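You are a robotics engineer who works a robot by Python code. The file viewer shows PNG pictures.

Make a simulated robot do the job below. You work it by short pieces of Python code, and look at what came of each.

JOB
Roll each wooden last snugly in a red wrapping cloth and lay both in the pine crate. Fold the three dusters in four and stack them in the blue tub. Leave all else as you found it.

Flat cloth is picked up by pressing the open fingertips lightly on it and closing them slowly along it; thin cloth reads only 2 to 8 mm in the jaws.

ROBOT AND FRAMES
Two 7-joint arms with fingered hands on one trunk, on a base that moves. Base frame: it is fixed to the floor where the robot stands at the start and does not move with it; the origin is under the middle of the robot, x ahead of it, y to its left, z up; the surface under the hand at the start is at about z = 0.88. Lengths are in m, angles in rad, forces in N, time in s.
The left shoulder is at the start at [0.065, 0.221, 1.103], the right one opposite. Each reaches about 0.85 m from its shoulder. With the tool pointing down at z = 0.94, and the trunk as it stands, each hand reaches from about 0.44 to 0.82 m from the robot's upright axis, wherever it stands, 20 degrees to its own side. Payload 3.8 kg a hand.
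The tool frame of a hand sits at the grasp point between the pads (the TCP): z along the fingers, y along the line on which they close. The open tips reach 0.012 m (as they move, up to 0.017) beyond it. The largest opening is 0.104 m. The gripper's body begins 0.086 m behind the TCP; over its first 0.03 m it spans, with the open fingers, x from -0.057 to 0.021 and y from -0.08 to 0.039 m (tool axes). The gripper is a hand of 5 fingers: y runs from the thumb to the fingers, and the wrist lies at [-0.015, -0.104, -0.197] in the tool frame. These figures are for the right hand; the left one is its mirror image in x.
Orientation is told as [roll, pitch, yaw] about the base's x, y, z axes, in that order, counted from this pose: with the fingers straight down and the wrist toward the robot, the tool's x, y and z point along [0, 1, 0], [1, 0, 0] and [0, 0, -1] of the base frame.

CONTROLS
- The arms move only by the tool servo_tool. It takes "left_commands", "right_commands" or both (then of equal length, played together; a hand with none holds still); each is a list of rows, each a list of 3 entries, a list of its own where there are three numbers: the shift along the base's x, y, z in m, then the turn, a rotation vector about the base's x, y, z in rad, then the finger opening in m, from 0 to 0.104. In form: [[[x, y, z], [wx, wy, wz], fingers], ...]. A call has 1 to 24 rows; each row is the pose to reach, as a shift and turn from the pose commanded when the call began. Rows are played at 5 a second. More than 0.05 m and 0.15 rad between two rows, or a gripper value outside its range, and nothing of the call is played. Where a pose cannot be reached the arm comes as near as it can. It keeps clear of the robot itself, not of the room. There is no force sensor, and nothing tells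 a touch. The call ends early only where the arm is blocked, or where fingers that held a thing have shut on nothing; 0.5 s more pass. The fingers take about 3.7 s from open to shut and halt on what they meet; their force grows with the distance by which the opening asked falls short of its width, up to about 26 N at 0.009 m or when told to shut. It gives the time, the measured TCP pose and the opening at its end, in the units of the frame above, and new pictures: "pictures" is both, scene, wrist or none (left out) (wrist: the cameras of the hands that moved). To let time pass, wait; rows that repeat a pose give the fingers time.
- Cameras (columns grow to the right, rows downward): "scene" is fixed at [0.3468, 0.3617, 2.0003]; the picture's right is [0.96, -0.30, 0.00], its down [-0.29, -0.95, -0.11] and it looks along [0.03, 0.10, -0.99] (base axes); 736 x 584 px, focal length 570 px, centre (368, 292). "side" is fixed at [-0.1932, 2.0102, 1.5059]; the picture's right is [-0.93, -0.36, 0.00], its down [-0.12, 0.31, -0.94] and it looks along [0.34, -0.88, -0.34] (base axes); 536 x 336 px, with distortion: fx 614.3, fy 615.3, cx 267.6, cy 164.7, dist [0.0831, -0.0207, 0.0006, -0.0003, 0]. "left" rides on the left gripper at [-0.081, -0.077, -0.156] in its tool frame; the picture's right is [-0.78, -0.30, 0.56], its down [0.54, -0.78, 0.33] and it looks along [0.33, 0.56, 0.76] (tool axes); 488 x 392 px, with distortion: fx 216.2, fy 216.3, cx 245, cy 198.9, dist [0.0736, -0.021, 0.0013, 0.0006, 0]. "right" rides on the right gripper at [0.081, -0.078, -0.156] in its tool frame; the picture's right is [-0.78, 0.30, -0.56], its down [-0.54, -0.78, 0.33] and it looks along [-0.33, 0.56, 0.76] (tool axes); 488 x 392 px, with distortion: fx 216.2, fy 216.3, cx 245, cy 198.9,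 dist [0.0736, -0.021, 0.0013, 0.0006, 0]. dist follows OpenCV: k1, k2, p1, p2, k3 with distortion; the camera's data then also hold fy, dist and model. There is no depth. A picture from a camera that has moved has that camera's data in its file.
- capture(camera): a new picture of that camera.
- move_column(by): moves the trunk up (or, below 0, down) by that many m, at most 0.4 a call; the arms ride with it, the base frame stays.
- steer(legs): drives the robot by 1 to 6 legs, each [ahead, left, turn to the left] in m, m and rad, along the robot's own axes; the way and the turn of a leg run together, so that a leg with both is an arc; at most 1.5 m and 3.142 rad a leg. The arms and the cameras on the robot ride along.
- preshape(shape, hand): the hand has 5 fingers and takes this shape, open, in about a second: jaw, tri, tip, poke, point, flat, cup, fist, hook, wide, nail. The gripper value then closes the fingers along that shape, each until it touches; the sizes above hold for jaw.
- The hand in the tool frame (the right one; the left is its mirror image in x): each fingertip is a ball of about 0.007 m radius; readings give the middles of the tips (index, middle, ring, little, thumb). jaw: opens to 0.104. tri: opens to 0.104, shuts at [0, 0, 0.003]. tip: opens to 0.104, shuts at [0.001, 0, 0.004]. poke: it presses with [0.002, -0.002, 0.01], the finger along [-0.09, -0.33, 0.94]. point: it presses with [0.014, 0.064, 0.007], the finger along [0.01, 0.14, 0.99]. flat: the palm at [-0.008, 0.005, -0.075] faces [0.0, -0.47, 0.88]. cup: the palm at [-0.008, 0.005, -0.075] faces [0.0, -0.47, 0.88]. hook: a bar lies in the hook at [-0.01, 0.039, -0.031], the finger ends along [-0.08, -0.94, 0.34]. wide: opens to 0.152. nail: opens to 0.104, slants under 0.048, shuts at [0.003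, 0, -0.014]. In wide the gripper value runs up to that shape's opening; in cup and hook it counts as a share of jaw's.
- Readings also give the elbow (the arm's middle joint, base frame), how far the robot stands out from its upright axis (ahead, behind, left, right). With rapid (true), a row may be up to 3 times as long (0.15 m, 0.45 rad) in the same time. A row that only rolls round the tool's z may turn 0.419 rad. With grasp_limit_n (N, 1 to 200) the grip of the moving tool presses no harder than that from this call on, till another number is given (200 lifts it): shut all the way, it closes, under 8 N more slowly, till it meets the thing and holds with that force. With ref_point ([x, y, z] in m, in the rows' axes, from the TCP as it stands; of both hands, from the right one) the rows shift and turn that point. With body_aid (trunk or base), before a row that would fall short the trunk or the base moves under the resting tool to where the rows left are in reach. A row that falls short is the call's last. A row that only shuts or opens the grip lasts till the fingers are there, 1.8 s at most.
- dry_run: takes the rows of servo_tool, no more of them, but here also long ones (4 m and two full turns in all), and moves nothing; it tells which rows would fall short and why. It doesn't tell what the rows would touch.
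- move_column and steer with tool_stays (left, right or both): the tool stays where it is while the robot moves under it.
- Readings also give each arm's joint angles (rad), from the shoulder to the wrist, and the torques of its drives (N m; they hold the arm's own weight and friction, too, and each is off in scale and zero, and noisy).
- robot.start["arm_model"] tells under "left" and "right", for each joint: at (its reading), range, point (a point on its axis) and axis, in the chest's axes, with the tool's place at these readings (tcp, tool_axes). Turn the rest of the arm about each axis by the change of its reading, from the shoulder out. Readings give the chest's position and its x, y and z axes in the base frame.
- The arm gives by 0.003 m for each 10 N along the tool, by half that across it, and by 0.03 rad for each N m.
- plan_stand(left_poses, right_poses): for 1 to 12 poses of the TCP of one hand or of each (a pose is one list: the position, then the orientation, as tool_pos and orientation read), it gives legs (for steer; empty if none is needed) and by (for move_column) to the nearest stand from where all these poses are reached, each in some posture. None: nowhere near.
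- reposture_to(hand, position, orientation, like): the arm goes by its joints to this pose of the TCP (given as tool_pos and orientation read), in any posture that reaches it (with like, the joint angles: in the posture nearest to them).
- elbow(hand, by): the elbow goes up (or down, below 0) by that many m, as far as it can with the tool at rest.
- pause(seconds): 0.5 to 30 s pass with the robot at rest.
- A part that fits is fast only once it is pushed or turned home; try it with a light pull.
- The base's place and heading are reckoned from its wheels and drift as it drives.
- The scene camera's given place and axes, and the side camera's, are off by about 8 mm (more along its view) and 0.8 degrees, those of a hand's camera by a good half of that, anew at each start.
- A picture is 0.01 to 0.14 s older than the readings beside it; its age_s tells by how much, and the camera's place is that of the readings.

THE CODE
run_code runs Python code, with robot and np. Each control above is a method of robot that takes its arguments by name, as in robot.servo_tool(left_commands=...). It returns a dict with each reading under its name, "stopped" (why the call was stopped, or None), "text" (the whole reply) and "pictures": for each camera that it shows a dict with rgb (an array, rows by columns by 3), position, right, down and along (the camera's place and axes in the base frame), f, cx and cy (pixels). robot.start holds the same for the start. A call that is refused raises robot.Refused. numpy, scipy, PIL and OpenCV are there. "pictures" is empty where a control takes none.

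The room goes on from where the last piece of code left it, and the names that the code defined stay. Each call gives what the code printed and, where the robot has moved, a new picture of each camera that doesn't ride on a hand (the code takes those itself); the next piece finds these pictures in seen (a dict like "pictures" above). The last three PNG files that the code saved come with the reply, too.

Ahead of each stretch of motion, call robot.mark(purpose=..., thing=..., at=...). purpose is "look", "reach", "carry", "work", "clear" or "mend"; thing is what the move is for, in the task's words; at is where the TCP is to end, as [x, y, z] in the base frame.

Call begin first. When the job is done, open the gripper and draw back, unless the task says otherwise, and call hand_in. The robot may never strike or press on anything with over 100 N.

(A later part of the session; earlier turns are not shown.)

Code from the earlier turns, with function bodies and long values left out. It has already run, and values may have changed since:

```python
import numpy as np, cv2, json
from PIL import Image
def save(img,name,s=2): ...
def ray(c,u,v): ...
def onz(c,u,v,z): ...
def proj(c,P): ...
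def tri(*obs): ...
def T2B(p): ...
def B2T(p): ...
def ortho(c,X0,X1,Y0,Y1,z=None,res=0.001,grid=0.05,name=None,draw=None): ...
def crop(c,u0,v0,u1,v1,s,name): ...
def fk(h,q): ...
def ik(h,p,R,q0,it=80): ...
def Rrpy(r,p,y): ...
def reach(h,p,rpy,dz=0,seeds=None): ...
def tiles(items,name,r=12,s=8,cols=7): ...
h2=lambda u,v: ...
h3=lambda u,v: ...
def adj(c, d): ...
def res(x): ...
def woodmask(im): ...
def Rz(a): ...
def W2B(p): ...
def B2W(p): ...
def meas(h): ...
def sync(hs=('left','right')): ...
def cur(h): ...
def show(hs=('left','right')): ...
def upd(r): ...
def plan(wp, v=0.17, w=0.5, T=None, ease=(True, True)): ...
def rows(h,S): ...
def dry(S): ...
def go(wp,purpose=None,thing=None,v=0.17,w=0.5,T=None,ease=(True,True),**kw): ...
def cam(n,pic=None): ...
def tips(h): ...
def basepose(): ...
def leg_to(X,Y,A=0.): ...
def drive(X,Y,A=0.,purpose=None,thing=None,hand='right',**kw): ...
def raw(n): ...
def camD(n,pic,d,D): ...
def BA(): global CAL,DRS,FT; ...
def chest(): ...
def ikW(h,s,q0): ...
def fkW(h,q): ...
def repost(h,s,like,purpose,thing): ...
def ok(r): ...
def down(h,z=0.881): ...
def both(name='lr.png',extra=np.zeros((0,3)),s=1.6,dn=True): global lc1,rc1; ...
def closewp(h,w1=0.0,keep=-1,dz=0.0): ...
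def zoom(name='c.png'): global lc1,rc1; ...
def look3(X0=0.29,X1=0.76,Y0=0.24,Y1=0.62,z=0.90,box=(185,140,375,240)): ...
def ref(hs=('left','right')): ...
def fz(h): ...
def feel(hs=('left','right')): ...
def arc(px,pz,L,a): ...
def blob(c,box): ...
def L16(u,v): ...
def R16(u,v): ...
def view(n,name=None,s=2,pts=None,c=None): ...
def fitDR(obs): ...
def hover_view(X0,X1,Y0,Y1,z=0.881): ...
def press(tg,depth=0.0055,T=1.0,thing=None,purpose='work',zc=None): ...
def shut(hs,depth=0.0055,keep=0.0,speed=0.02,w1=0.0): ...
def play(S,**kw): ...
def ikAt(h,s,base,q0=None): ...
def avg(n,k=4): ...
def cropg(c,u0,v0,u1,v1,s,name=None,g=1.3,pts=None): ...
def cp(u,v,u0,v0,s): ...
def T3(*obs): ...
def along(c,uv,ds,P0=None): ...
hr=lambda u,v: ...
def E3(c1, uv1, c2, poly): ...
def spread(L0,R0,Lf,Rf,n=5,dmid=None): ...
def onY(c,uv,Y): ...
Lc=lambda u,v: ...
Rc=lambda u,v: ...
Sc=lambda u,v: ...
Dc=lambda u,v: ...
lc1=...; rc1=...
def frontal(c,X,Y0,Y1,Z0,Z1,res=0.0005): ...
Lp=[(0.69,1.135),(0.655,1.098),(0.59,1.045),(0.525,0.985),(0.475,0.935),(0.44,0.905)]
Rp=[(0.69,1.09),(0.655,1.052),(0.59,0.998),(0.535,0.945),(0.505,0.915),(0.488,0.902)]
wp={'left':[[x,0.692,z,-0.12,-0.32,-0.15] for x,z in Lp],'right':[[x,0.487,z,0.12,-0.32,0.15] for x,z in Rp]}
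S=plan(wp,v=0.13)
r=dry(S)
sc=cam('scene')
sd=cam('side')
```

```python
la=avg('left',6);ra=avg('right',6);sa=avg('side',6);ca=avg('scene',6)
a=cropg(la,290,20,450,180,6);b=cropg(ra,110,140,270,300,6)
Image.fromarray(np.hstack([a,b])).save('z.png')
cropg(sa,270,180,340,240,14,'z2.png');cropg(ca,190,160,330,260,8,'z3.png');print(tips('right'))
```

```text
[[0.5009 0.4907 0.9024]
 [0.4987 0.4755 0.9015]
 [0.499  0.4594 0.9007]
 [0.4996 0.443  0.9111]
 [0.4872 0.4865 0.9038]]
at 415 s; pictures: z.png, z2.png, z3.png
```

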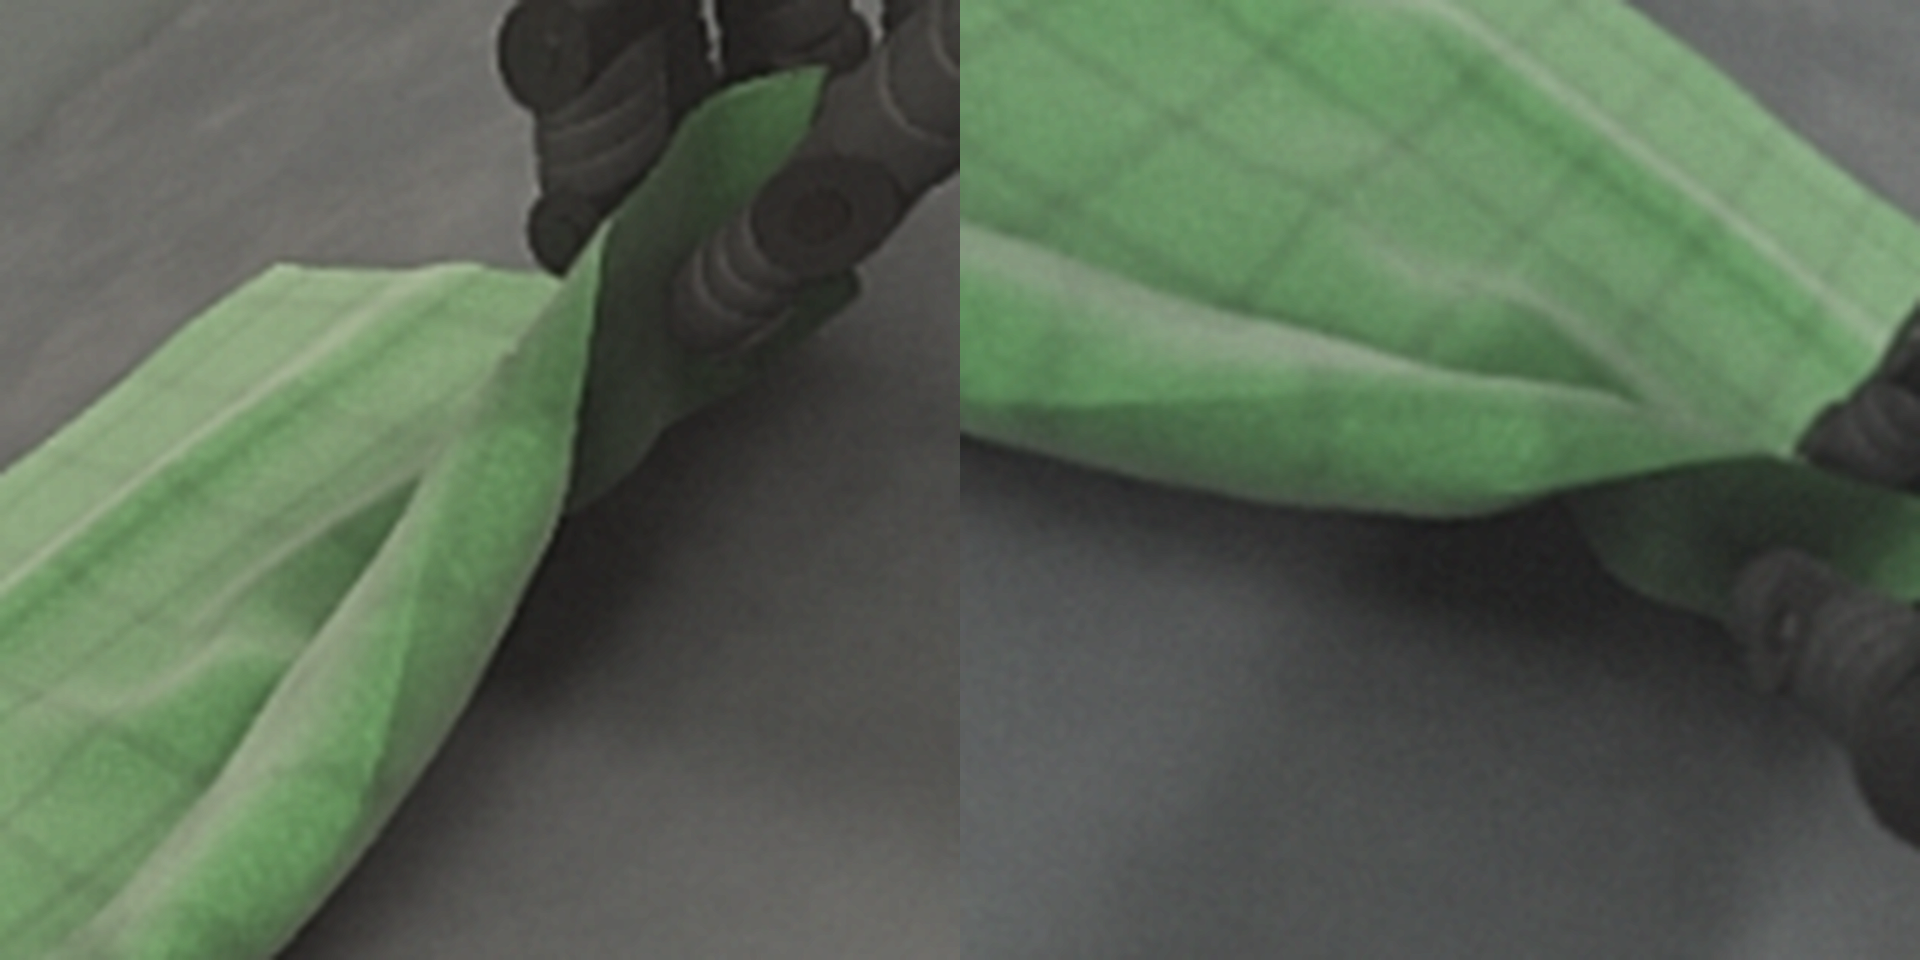

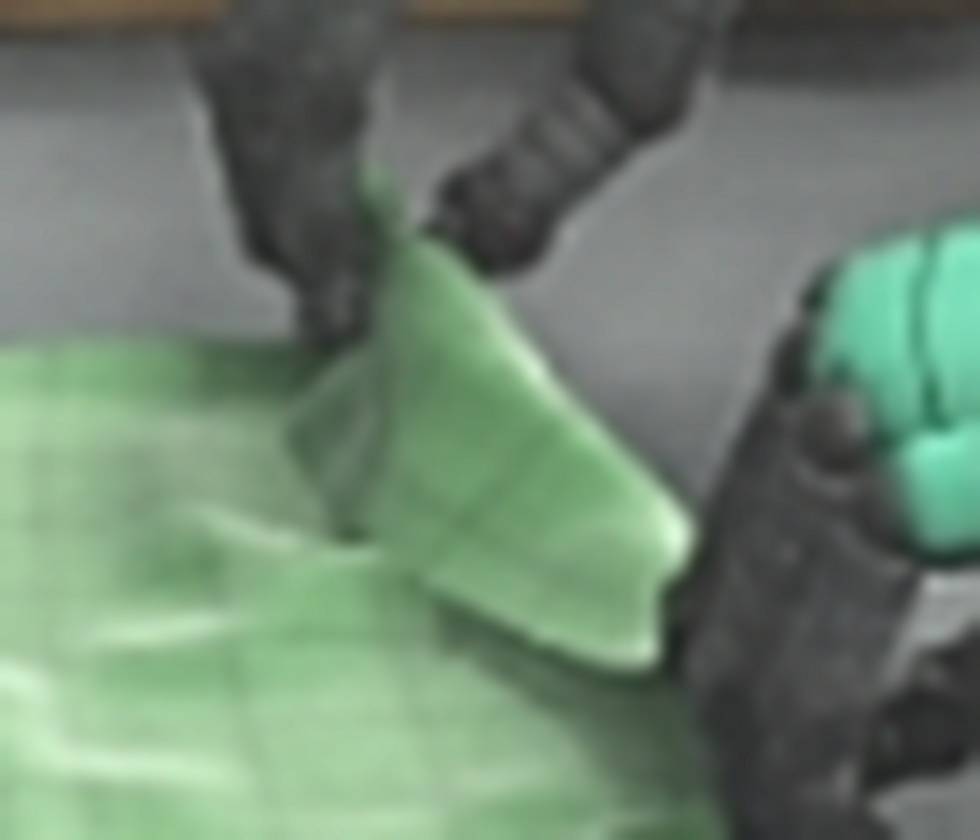

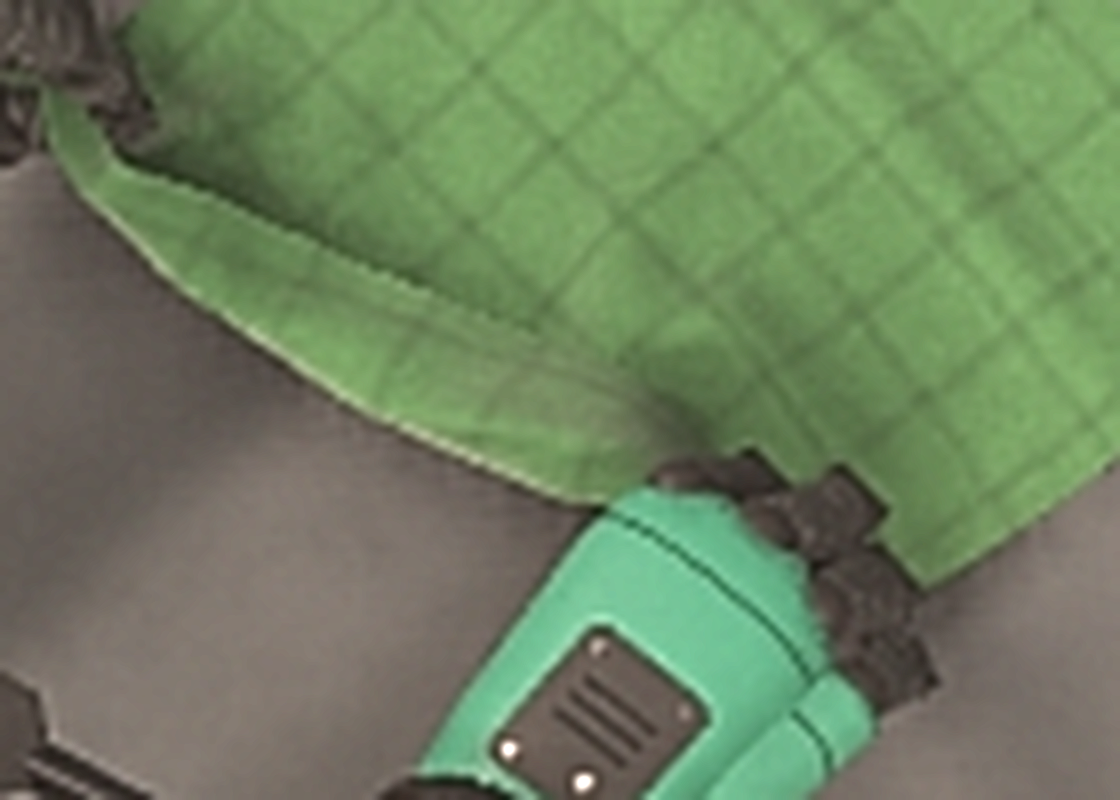

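```python
go({'right':[[0.482,0.487,0.903,0.12,-0.30,0.15,0.03],[0.481,0.482,0.925,0.1,-0.22,0.1,0.042],[0.49,0.472,0.955,0.05,-0.1,0.0,0.045]]},'clear','green duster',T=[1.0,0.45,0.45])
la=avg('left',4);ra=avg('right',4);sa=avg('side',4);ca=avg('scene',4)
a=cropg(la,290,20,450,180,6);b=cropg(ra,130,160,290,320,6)
Image.fromarray(np.hstack([a,b])).save('z.png')
cropg(sa,270,180,340,240,14,'z2.png');cropg(ca,190,160,330,260,8,'z3.png');print(tips('right'))
```

```text
[[0.5192 0.4765 0.9534]
 [0.5202 0.4604 0.9533]
 [0.5202 0.4425 0.9547]
 [0.5192 0.4268 0.9671]
 [0.459  0.4709 0.9483]]
at 418 s; pictures: scene, side, z.png, z2.png, z3.png
```

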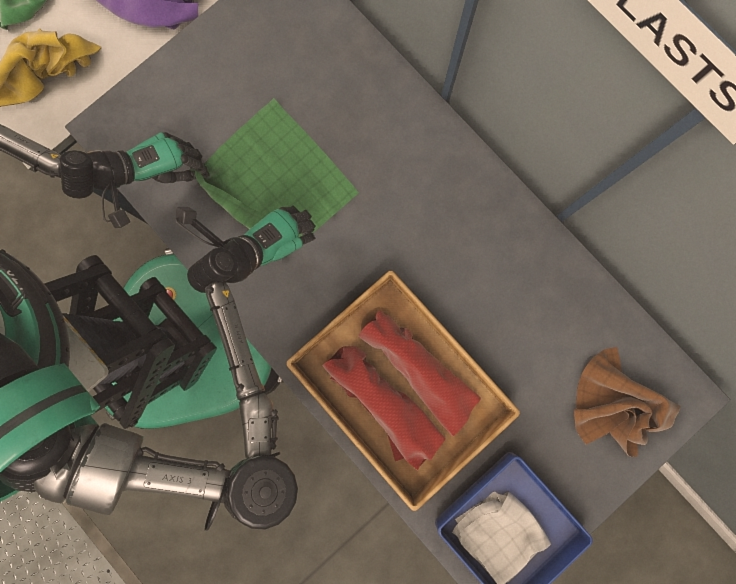

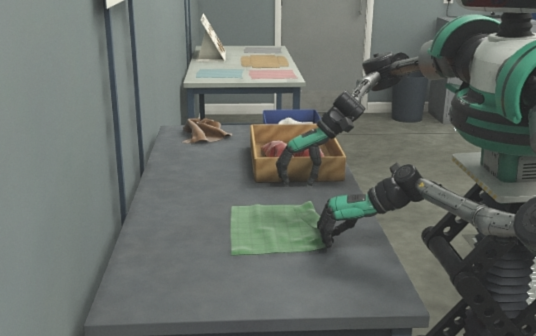

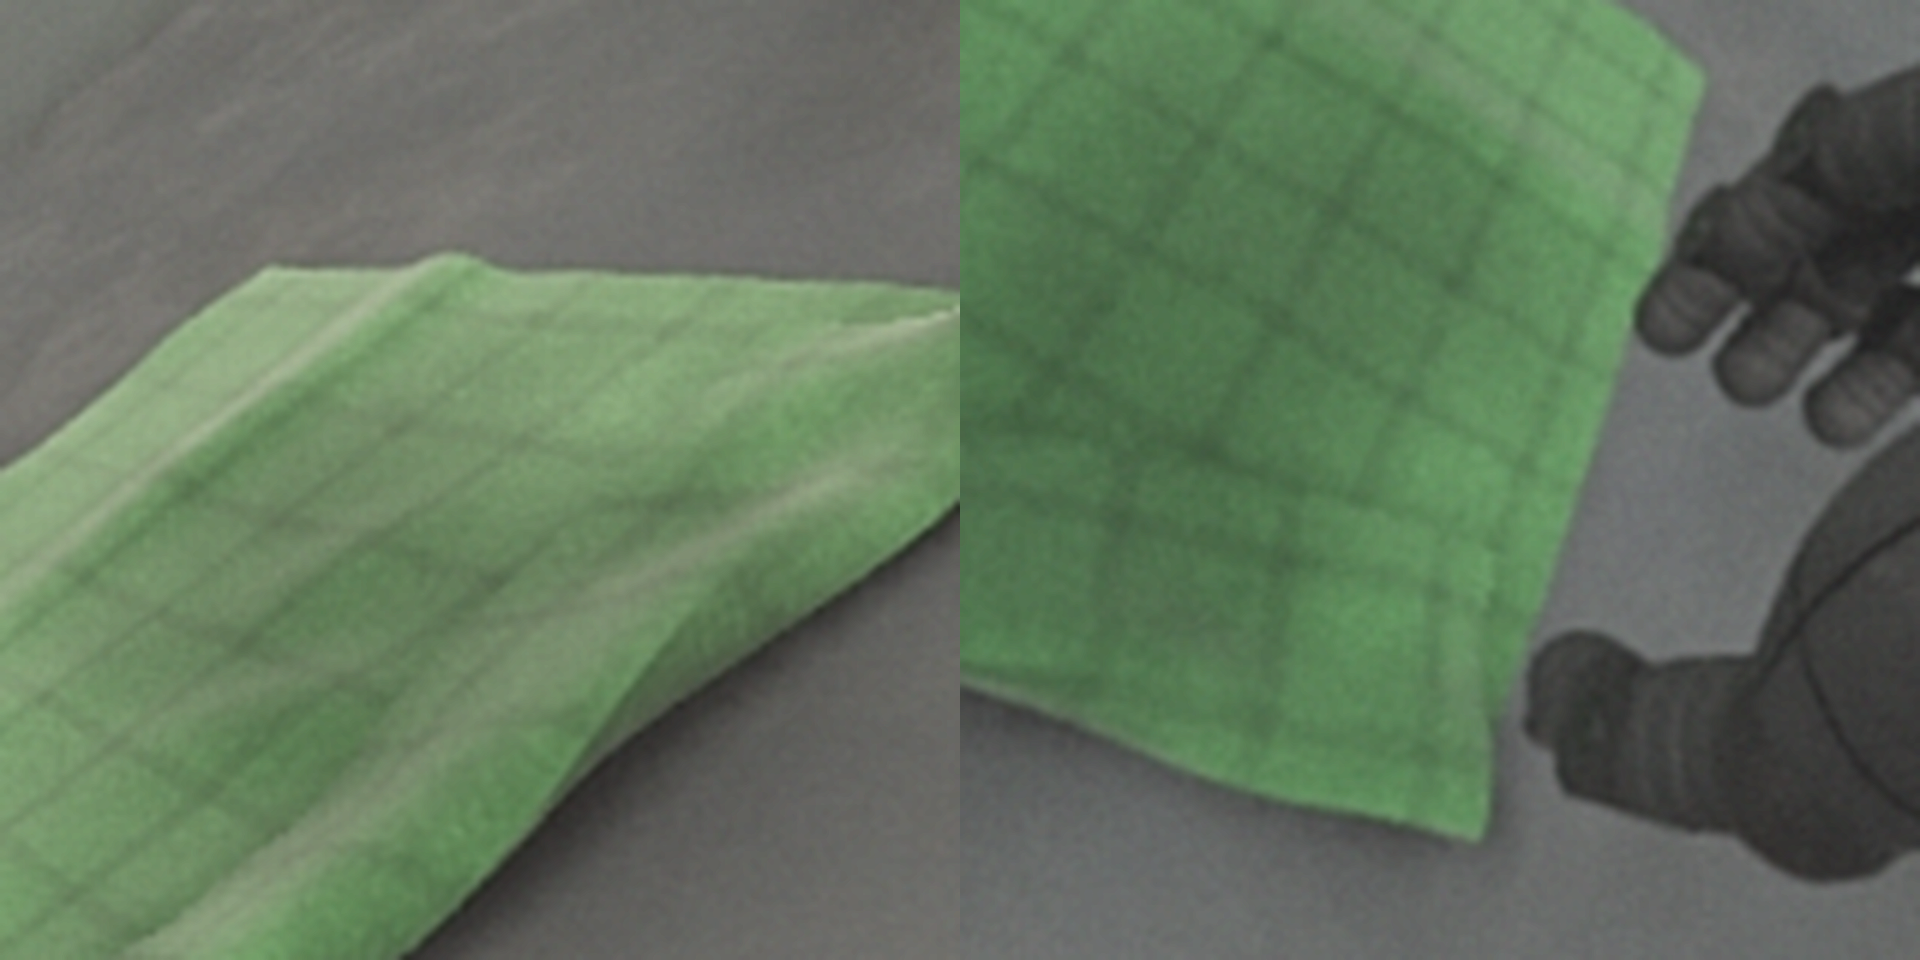

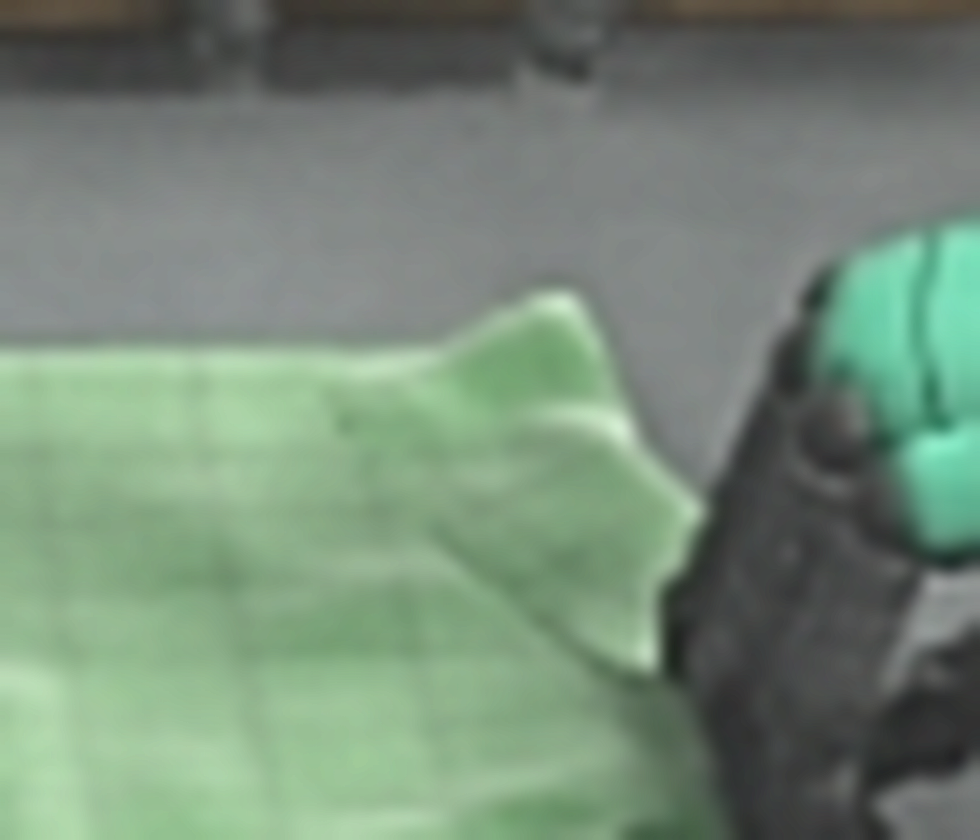

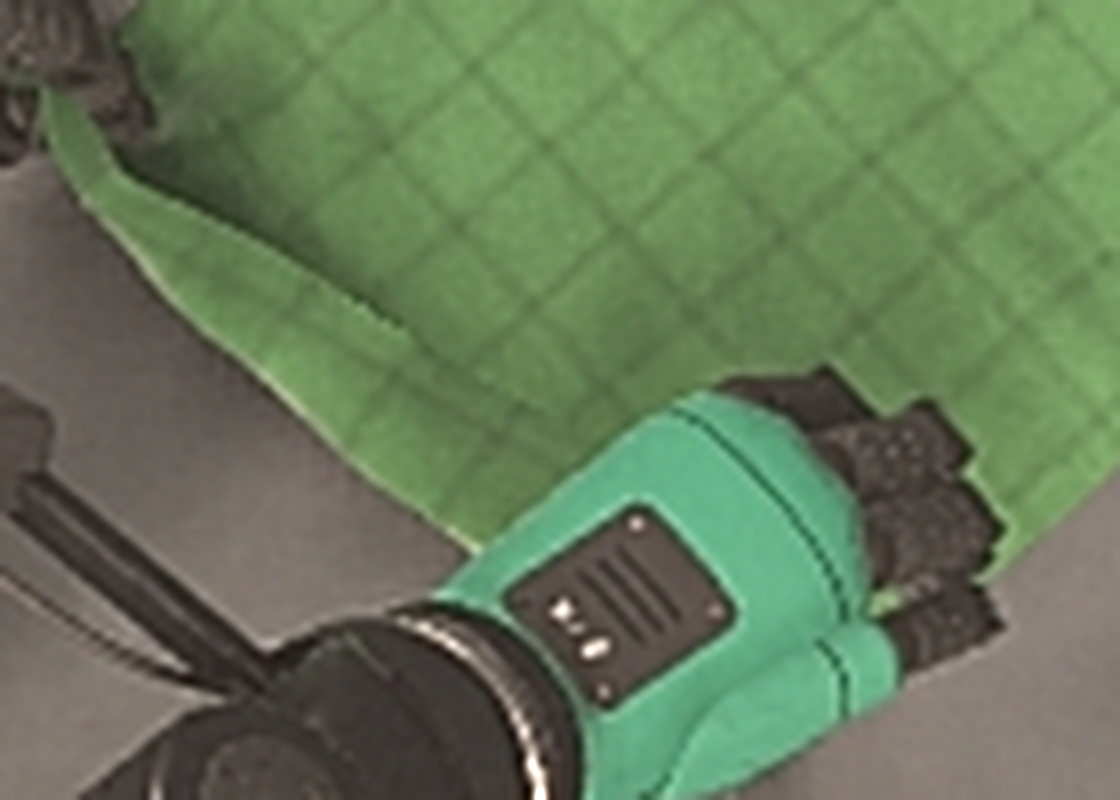

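```python
o1=ortho(ra,0.41,0.58,0.41,0.62,z=0.884,res=0.00025,grid=0.02)
o1=np.clip((o1.astype('f4')-70)*2.2+100,0,255).astype('u1');Image.fromarray(o1).save('o.png')
print('corner',T3((ra,cp(1487-960,535,130,160,6)),(sa,cp(335,385,270,180,14))))
print('foldend',T3((ra,cp(1482-960,840,130,160,6)),(sa,cp(570,295,270,180,14))))
cropg(la,340,20,488,150,7,'z.png')
```

```text
corner (array([0.5049, 0.466 , 0.882 ]), array([0.002, 0.002]))
foldend (array([0.4565, 0.4488, 0.8898]), array([0.0017, 0.0017]))
at 418 s; pictures: o.png, z.png
```

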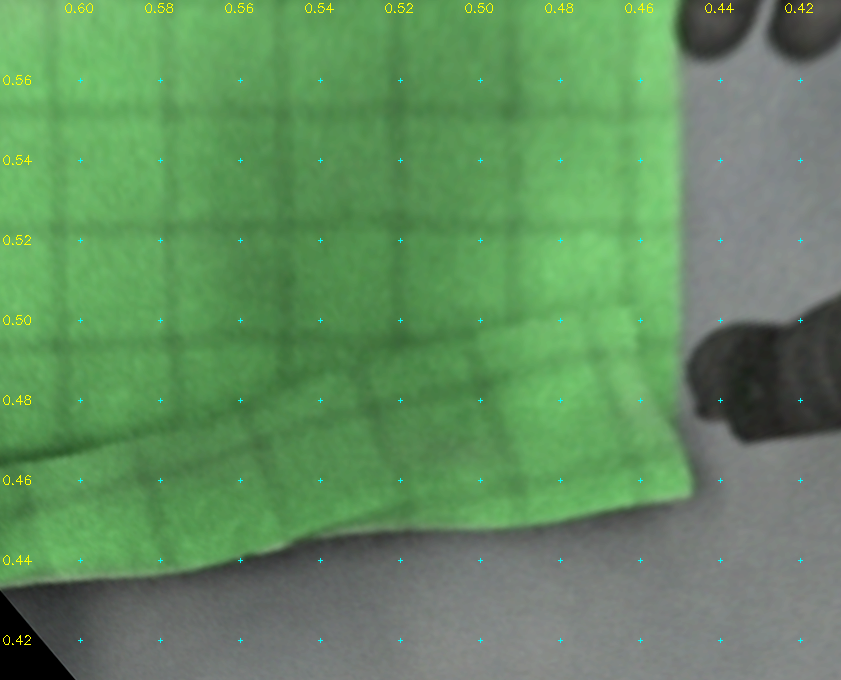

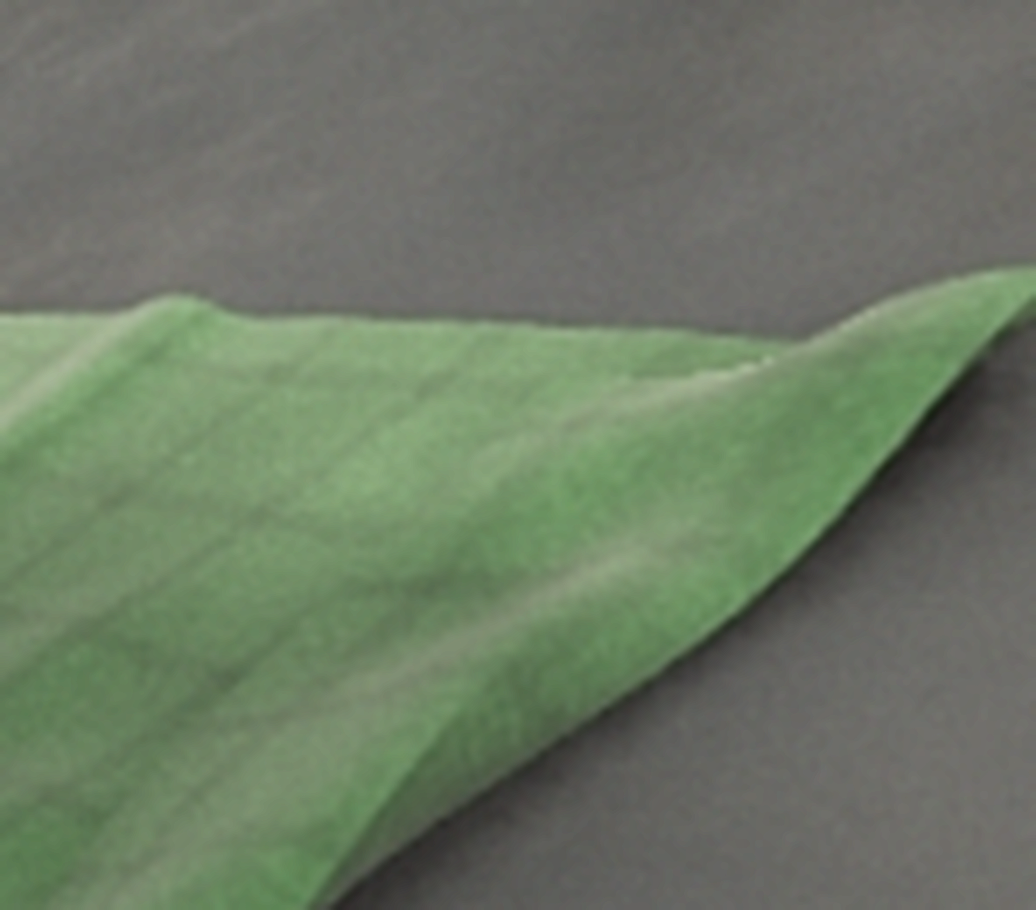

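```python
rows_=[]
def zpt(c,uv,z):
    o,r=ray(c,*uv);a=np.ravel(B2T(o));b=np.ravel(B2T(o+r));return a+(b-a)*(z-a[2])/(b[2]-a[2])
P=[]
for uv in [(120,175),(260,240),(405,330),(480,380),(550,412)]:
    for z in [0.885,0.895,0.905,0.915,0.925]: P.append(zpt(ca,cp(*uv,190,160,8),z))
P=np.array(P);print(P[::5],P[4::5])
def drawpts(c,u0,v0,u1,v1,s,P,g=1.3):
    im=cropg(c,u0,v0,u1,v1,s,g=g);cols=[(255,0,0),(255,255,0),(0,255,255),(0,0,255),(255,0,255)]
    for i,u in enumerate(proj(c,T2B(P))): cv2.circle(im,(int((u[0]-u0+.5)*s),int((u[1]-v0+.5)*s)),2,cols[i%5],-1)
    return im
Image.fromarray(drawpts(ra,0,120,240,320,5,P,1.6)).save('z.png');Image.fromarray(drawpts(la,220,50,440,240,5,P)).save('z2.png');Image.fromarray(drawpts(sa,270,180,340,240,14,P)).save('z3.png')
```

```text
[[0.4438 0.6695 0.885 ]
 [0.4594 0.6331 0.885 ]
 [0.4719 0.591  0.885 ]
 [0.4777 0.5687 0.885 ]
 [0.4855 0.5508 0.885 ]] [[0.4445 0.6521 0.925 ]
 [0.4596 0.617  0.925 ]
 [0.4716 0.5765 0.925 ]
 [0.4772 0.5549 0.925 ]
 [0.4848 0.5377 0.925 ]]
at 418 s; pictures: z.png, z2.png, z3.png
```

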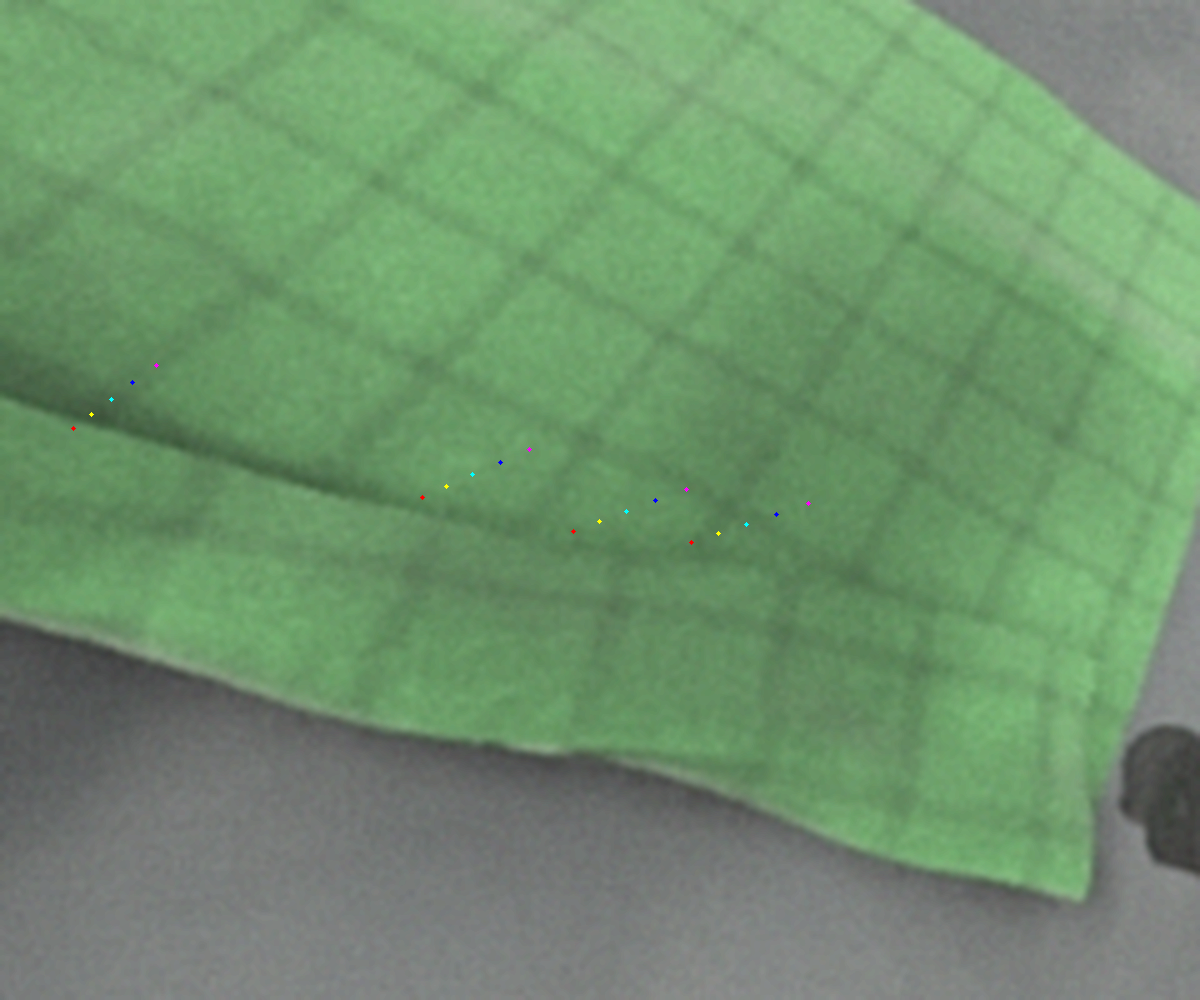

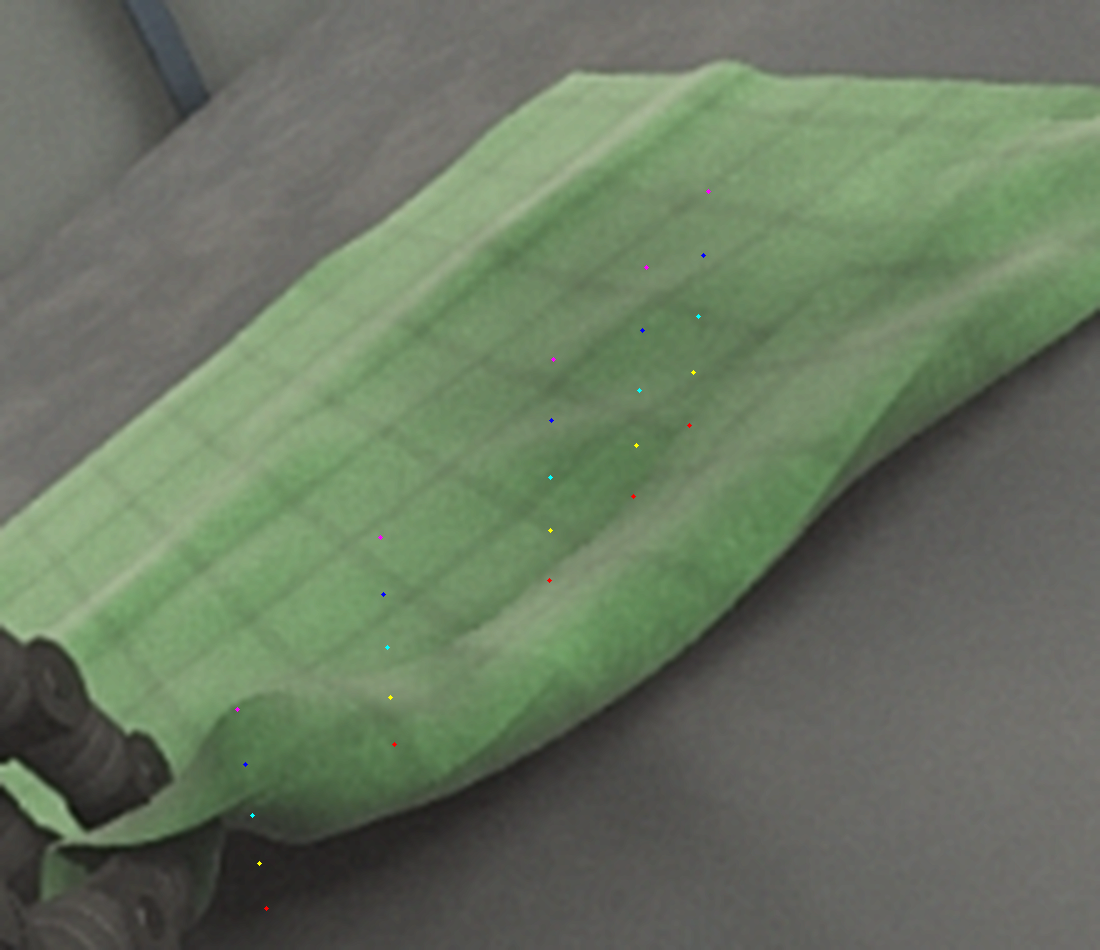

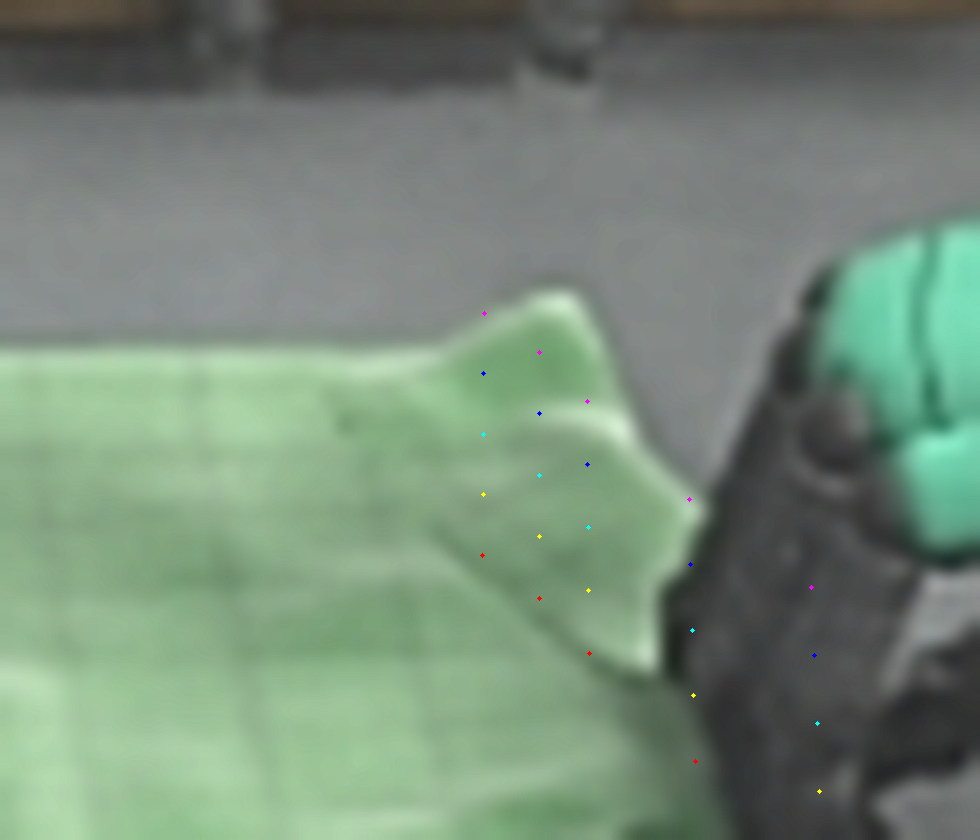

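```python
Lq=[0.452,0.695,0.955,-0.2,-0.45,-0.6]
for yaw in [0.5,0.7]:
    wp={'left':[Lq,Lq,Lq,Lq],'right':[[0.475,0.55,0.95,-0.1,0,yaw,0.045],[0.475,0.595,0.895,-0.1,0,yaw],[0.445,0.58,0.895,-0.1,0,yaw],[0.45,0.47,0.91,-0.1,0,yaw]]}
    S=plan(wp);r=dry(S)
```

```text
DRY 12 every row is in reach
left fingertips at the last pose, as now bent (base frame): [[0.137, 0.785, 0.958], [0.127, 0.809, 0.954], [0.134, 0.825, 0.951], [0.136, 0.842, 0.961], [0.127, 0.792, 0.961]]
right fingertips at the last pose, as now bent (base frame): [[0.229, 0.619, 0.906], [0.243, 0.609, 0.907], [0.256, 0.599, 0.912], [0.267, 0.592, 0.926], [0.197, 0.567, 0.907]]
DRY 14 every row is in reach
left fingertips at the last pose, as now bent (base frame): [[0.137, 0.785, 0.958], [0.127, 0.809, 0.954], [0.134, 0.825, 0.951], [0.136, 0.842, 0.961], [0.127, 0.792, 0.961]]
right fingertips at the last pose, as now bent (base frame): [[0.223, 0.621, 0.906], [0.239, 0.614, 0.907], [0.254, 0.607, 0.912], [0.266, 0.602, 0.926], [0.202, 0.564, 0.907]]
at 418 s; pictures: scene, side
```

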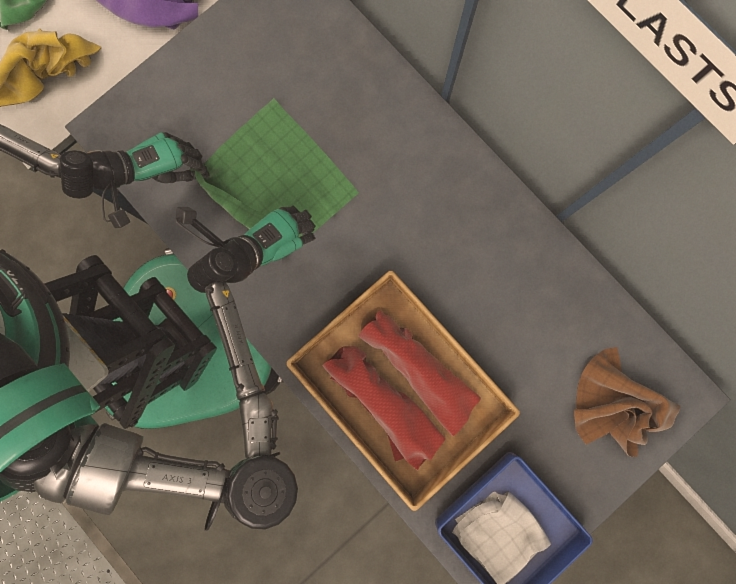

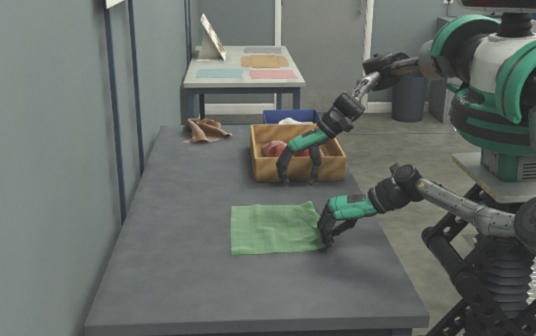

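```python
def campos(h,p): return np.array(p[:3])+Rrpy(*p[3:6])@np.array([-0.081 if h=='left' else 0.081,-0.077,-0.156])
print(campos('left',Lq),campos('right',[0.475,0.595,0.895,-0.1,0,0.5]),campos('right',[0.485,0.53,0.945,-0.1,0,0.5]))
go({'left':[Lq],'right':[[0.485,0.53,0.95,-0.1,0,0.5,0.045]]},'reach','green duster',T=[1.3])
la=avg('left',4);ra=avg('right',4);sa=avg('side',4);ca=avg('scene',4)
both('lr.png',s=2,dn=False)
cropg(sa,260,165,350,245,11,'z2.png');cropg(ca,170,140,330,260,7,'z3.png');print(tips('right'))
```

```text
[0.3068 0.7357 1.0737] [0.3613 0.6425 1.0421] [0.3713 0.5775 1.0921]
[[0.5082 0.5479 0.9447]
 [0.5168 0.5344 0.9469]
 [0.5253 0.5191 0.9509]
 [0.5321 0.5072 0.9655]
 [0.4579 0.5141 0.9462]]
at 420 s; pictures: scene, side, lr.png, z2.png, z3.png
```

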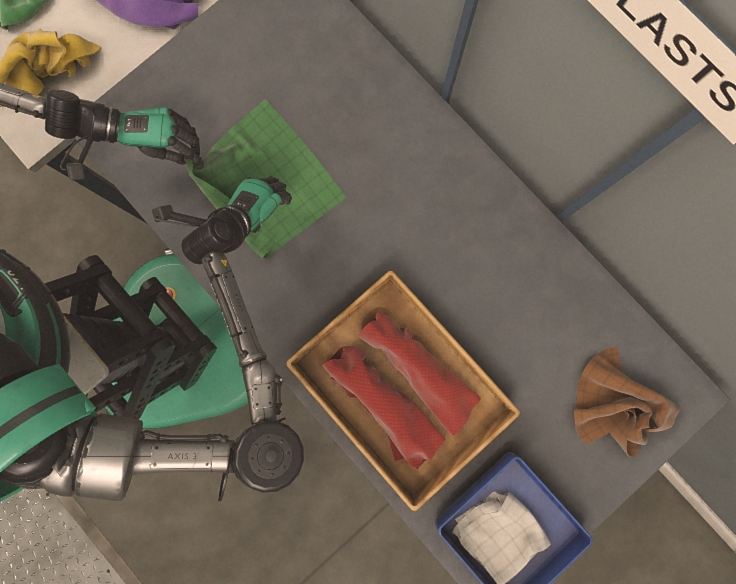

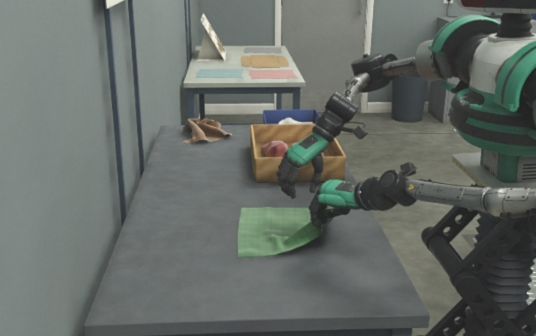

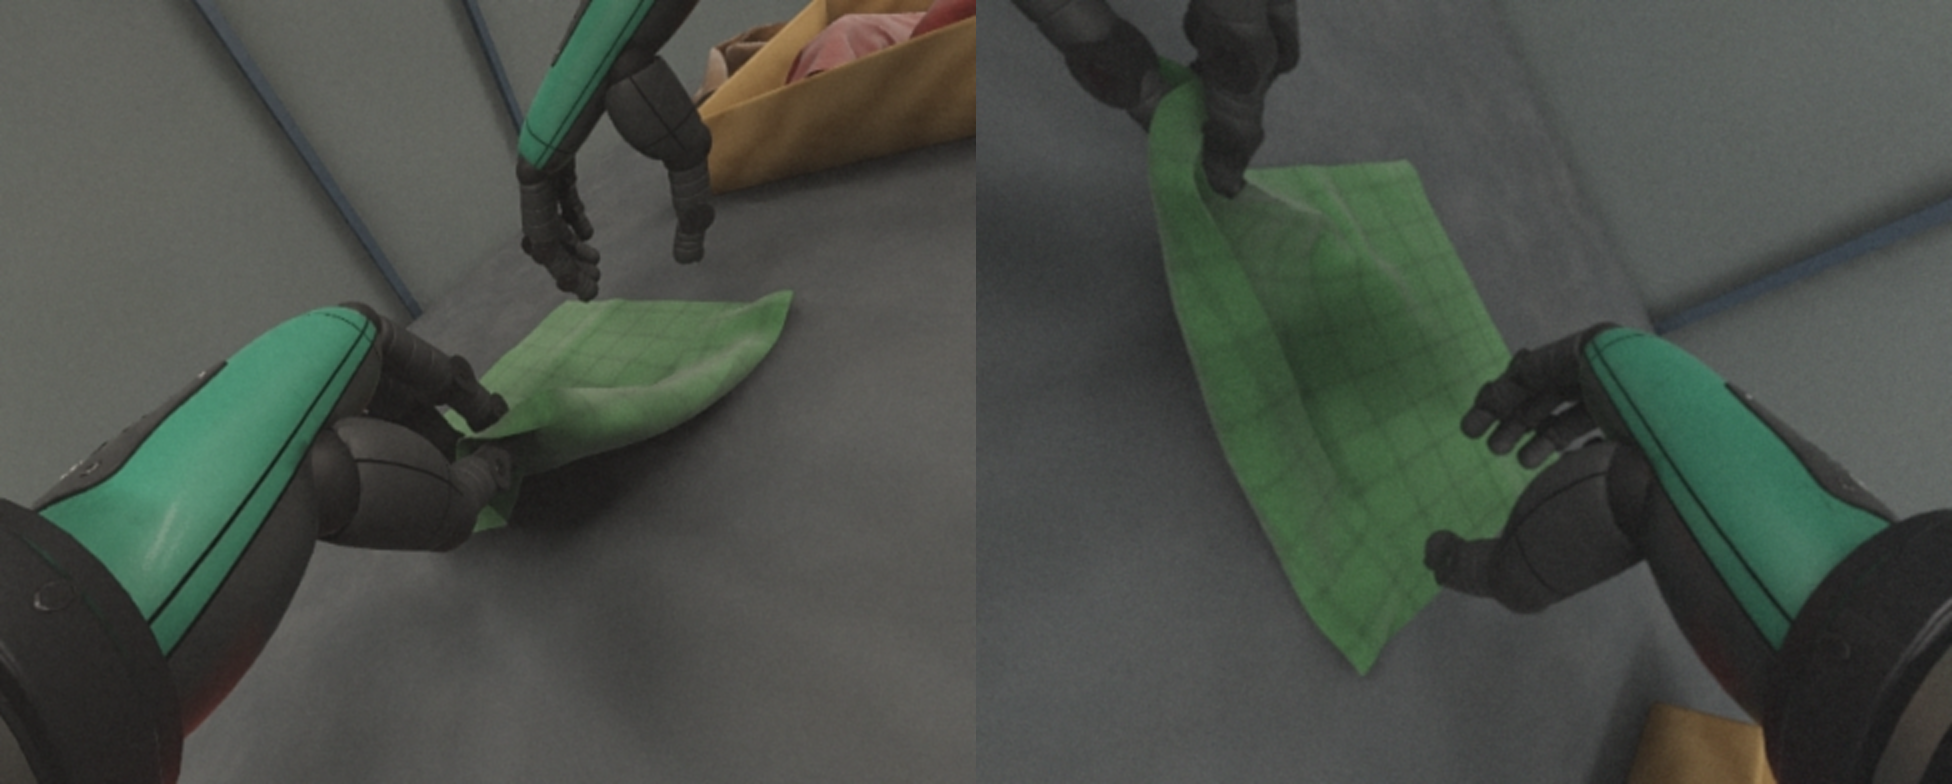

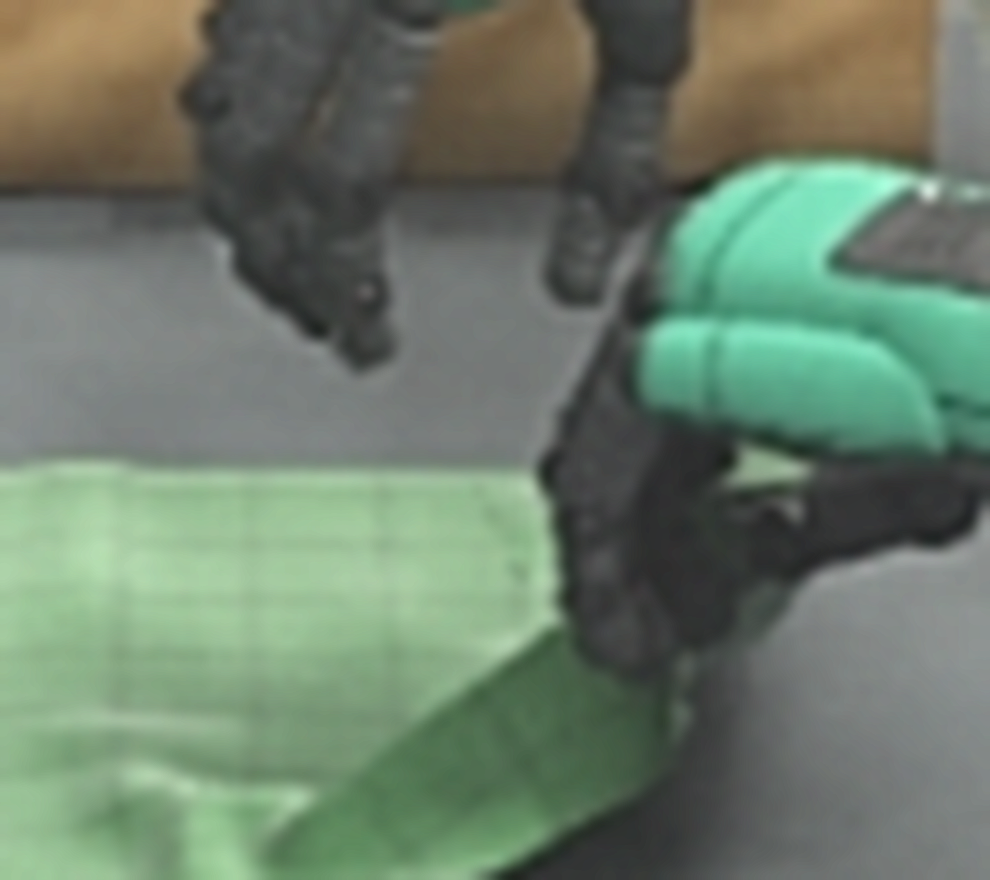

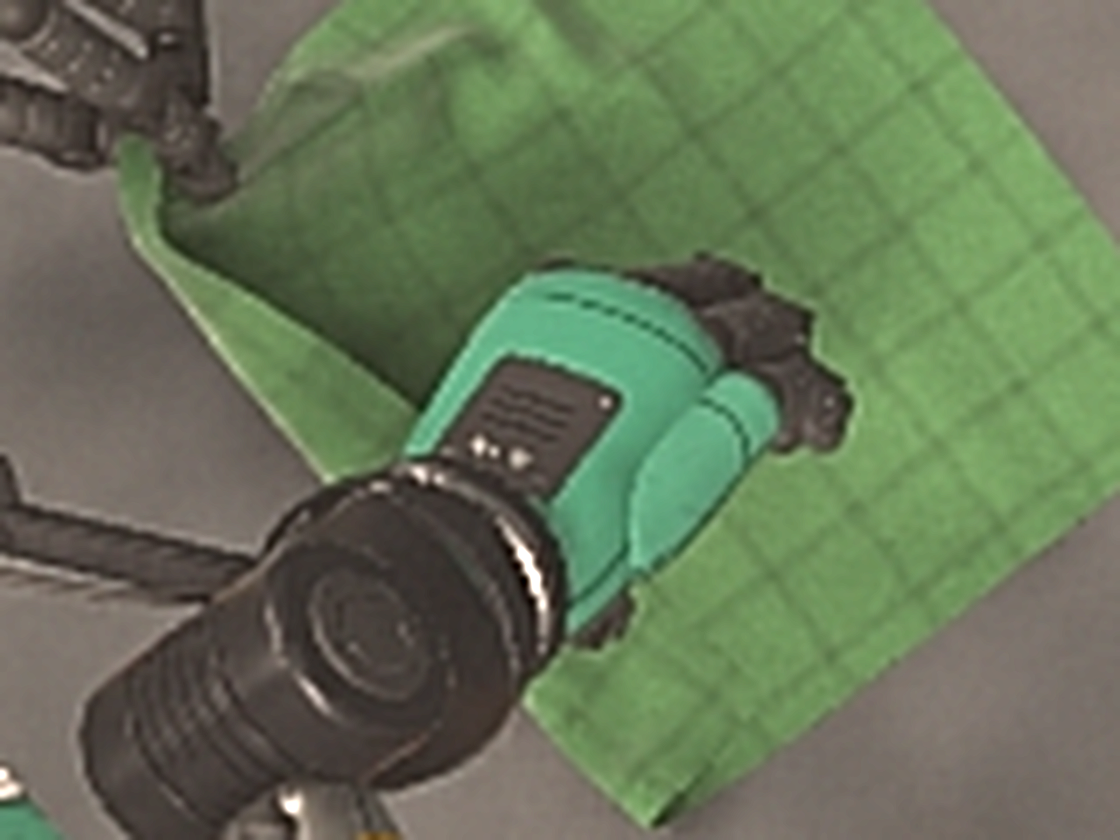

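```python
a=cropg(ra,90,80,250,340,4,g=1.7);b=cropg(la,230,120,410,260,5)
Image.fromarray(a).save('z0.png')
P=[]
for uv in [(1215,225),(1250,295),(1285,365),(1305,420),(1330,475),(1352,530)]:
    for z in [0.885,0.895,0.905,0.92,0.94]: P.append(zpt(ra,hr(*uv),z))
P=np.array(P);print(P.reshape(-1,5,3).round(3))
Image.fromarray(np.hstack([drawpts(ra,90,80,250,340,4,P,1.7),np.pad(drawpts(la,230,120,410,260,6,P),((0,200),(0,0),(0,0)))])).save('z.png');Image.fromarray(drawpts(ca,170,140,290,260,8,P)).save('z2.png')
o1=ortho(ra,0.39,0.56,0.43,0.68,z=0.884,res=0.00025,grid=0.02)
o1=np.clip((o1.astype('f4')-70)*2.2+100,0,255).astype('u1');Image.fromarray(o1).save('o.png')
```

```text
[[[0.48  0.693 0.885]
  [0.475 0.688 0.895]
  [0.47  0.683 0.905]
  [0.462 0.674 0.92 ]
  [0.452 0.664 0.94 ]]

 [[0.477 0.656 0.885]
  [0.472 0.652 0.895]
  [0.467 0.649 0.905]
  [0.459 0.643 0.92 ]
  [0.449 0.636 0.94 ]]

 [[0.473 0.617 0.885]
  [0.469 0.615 0.895]
  [0.464 0.614 0.905]
  [0.457 0.611 0.92 ]
  [0.447 0.607 0.94 ]]

 [[0.467 0.588 0.885]
  [0.463 0.587 0.895]
  [0.458 0.587 0.905]
  [0.452 0.586 0.92 ]
  [0.442 0.585 0.94 ]]

 [[0.464 0.558 0.885]
  [0.46  0.558 0.895]
  [0.455 0.559 0.905]
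  [0.449 0.561 0.92 ]
  [0.44  0.563 0.94 ]]

 [[0.459 0.528 0.885]
  [0.455 0.53  0.895]
  [0.451 0.533 0.905]
  [0.445 0.536 0.92 ]
  [0.436 0.541 0.94 ]]]
at 420 s; pictures: z.png, z2.png, o.png
```

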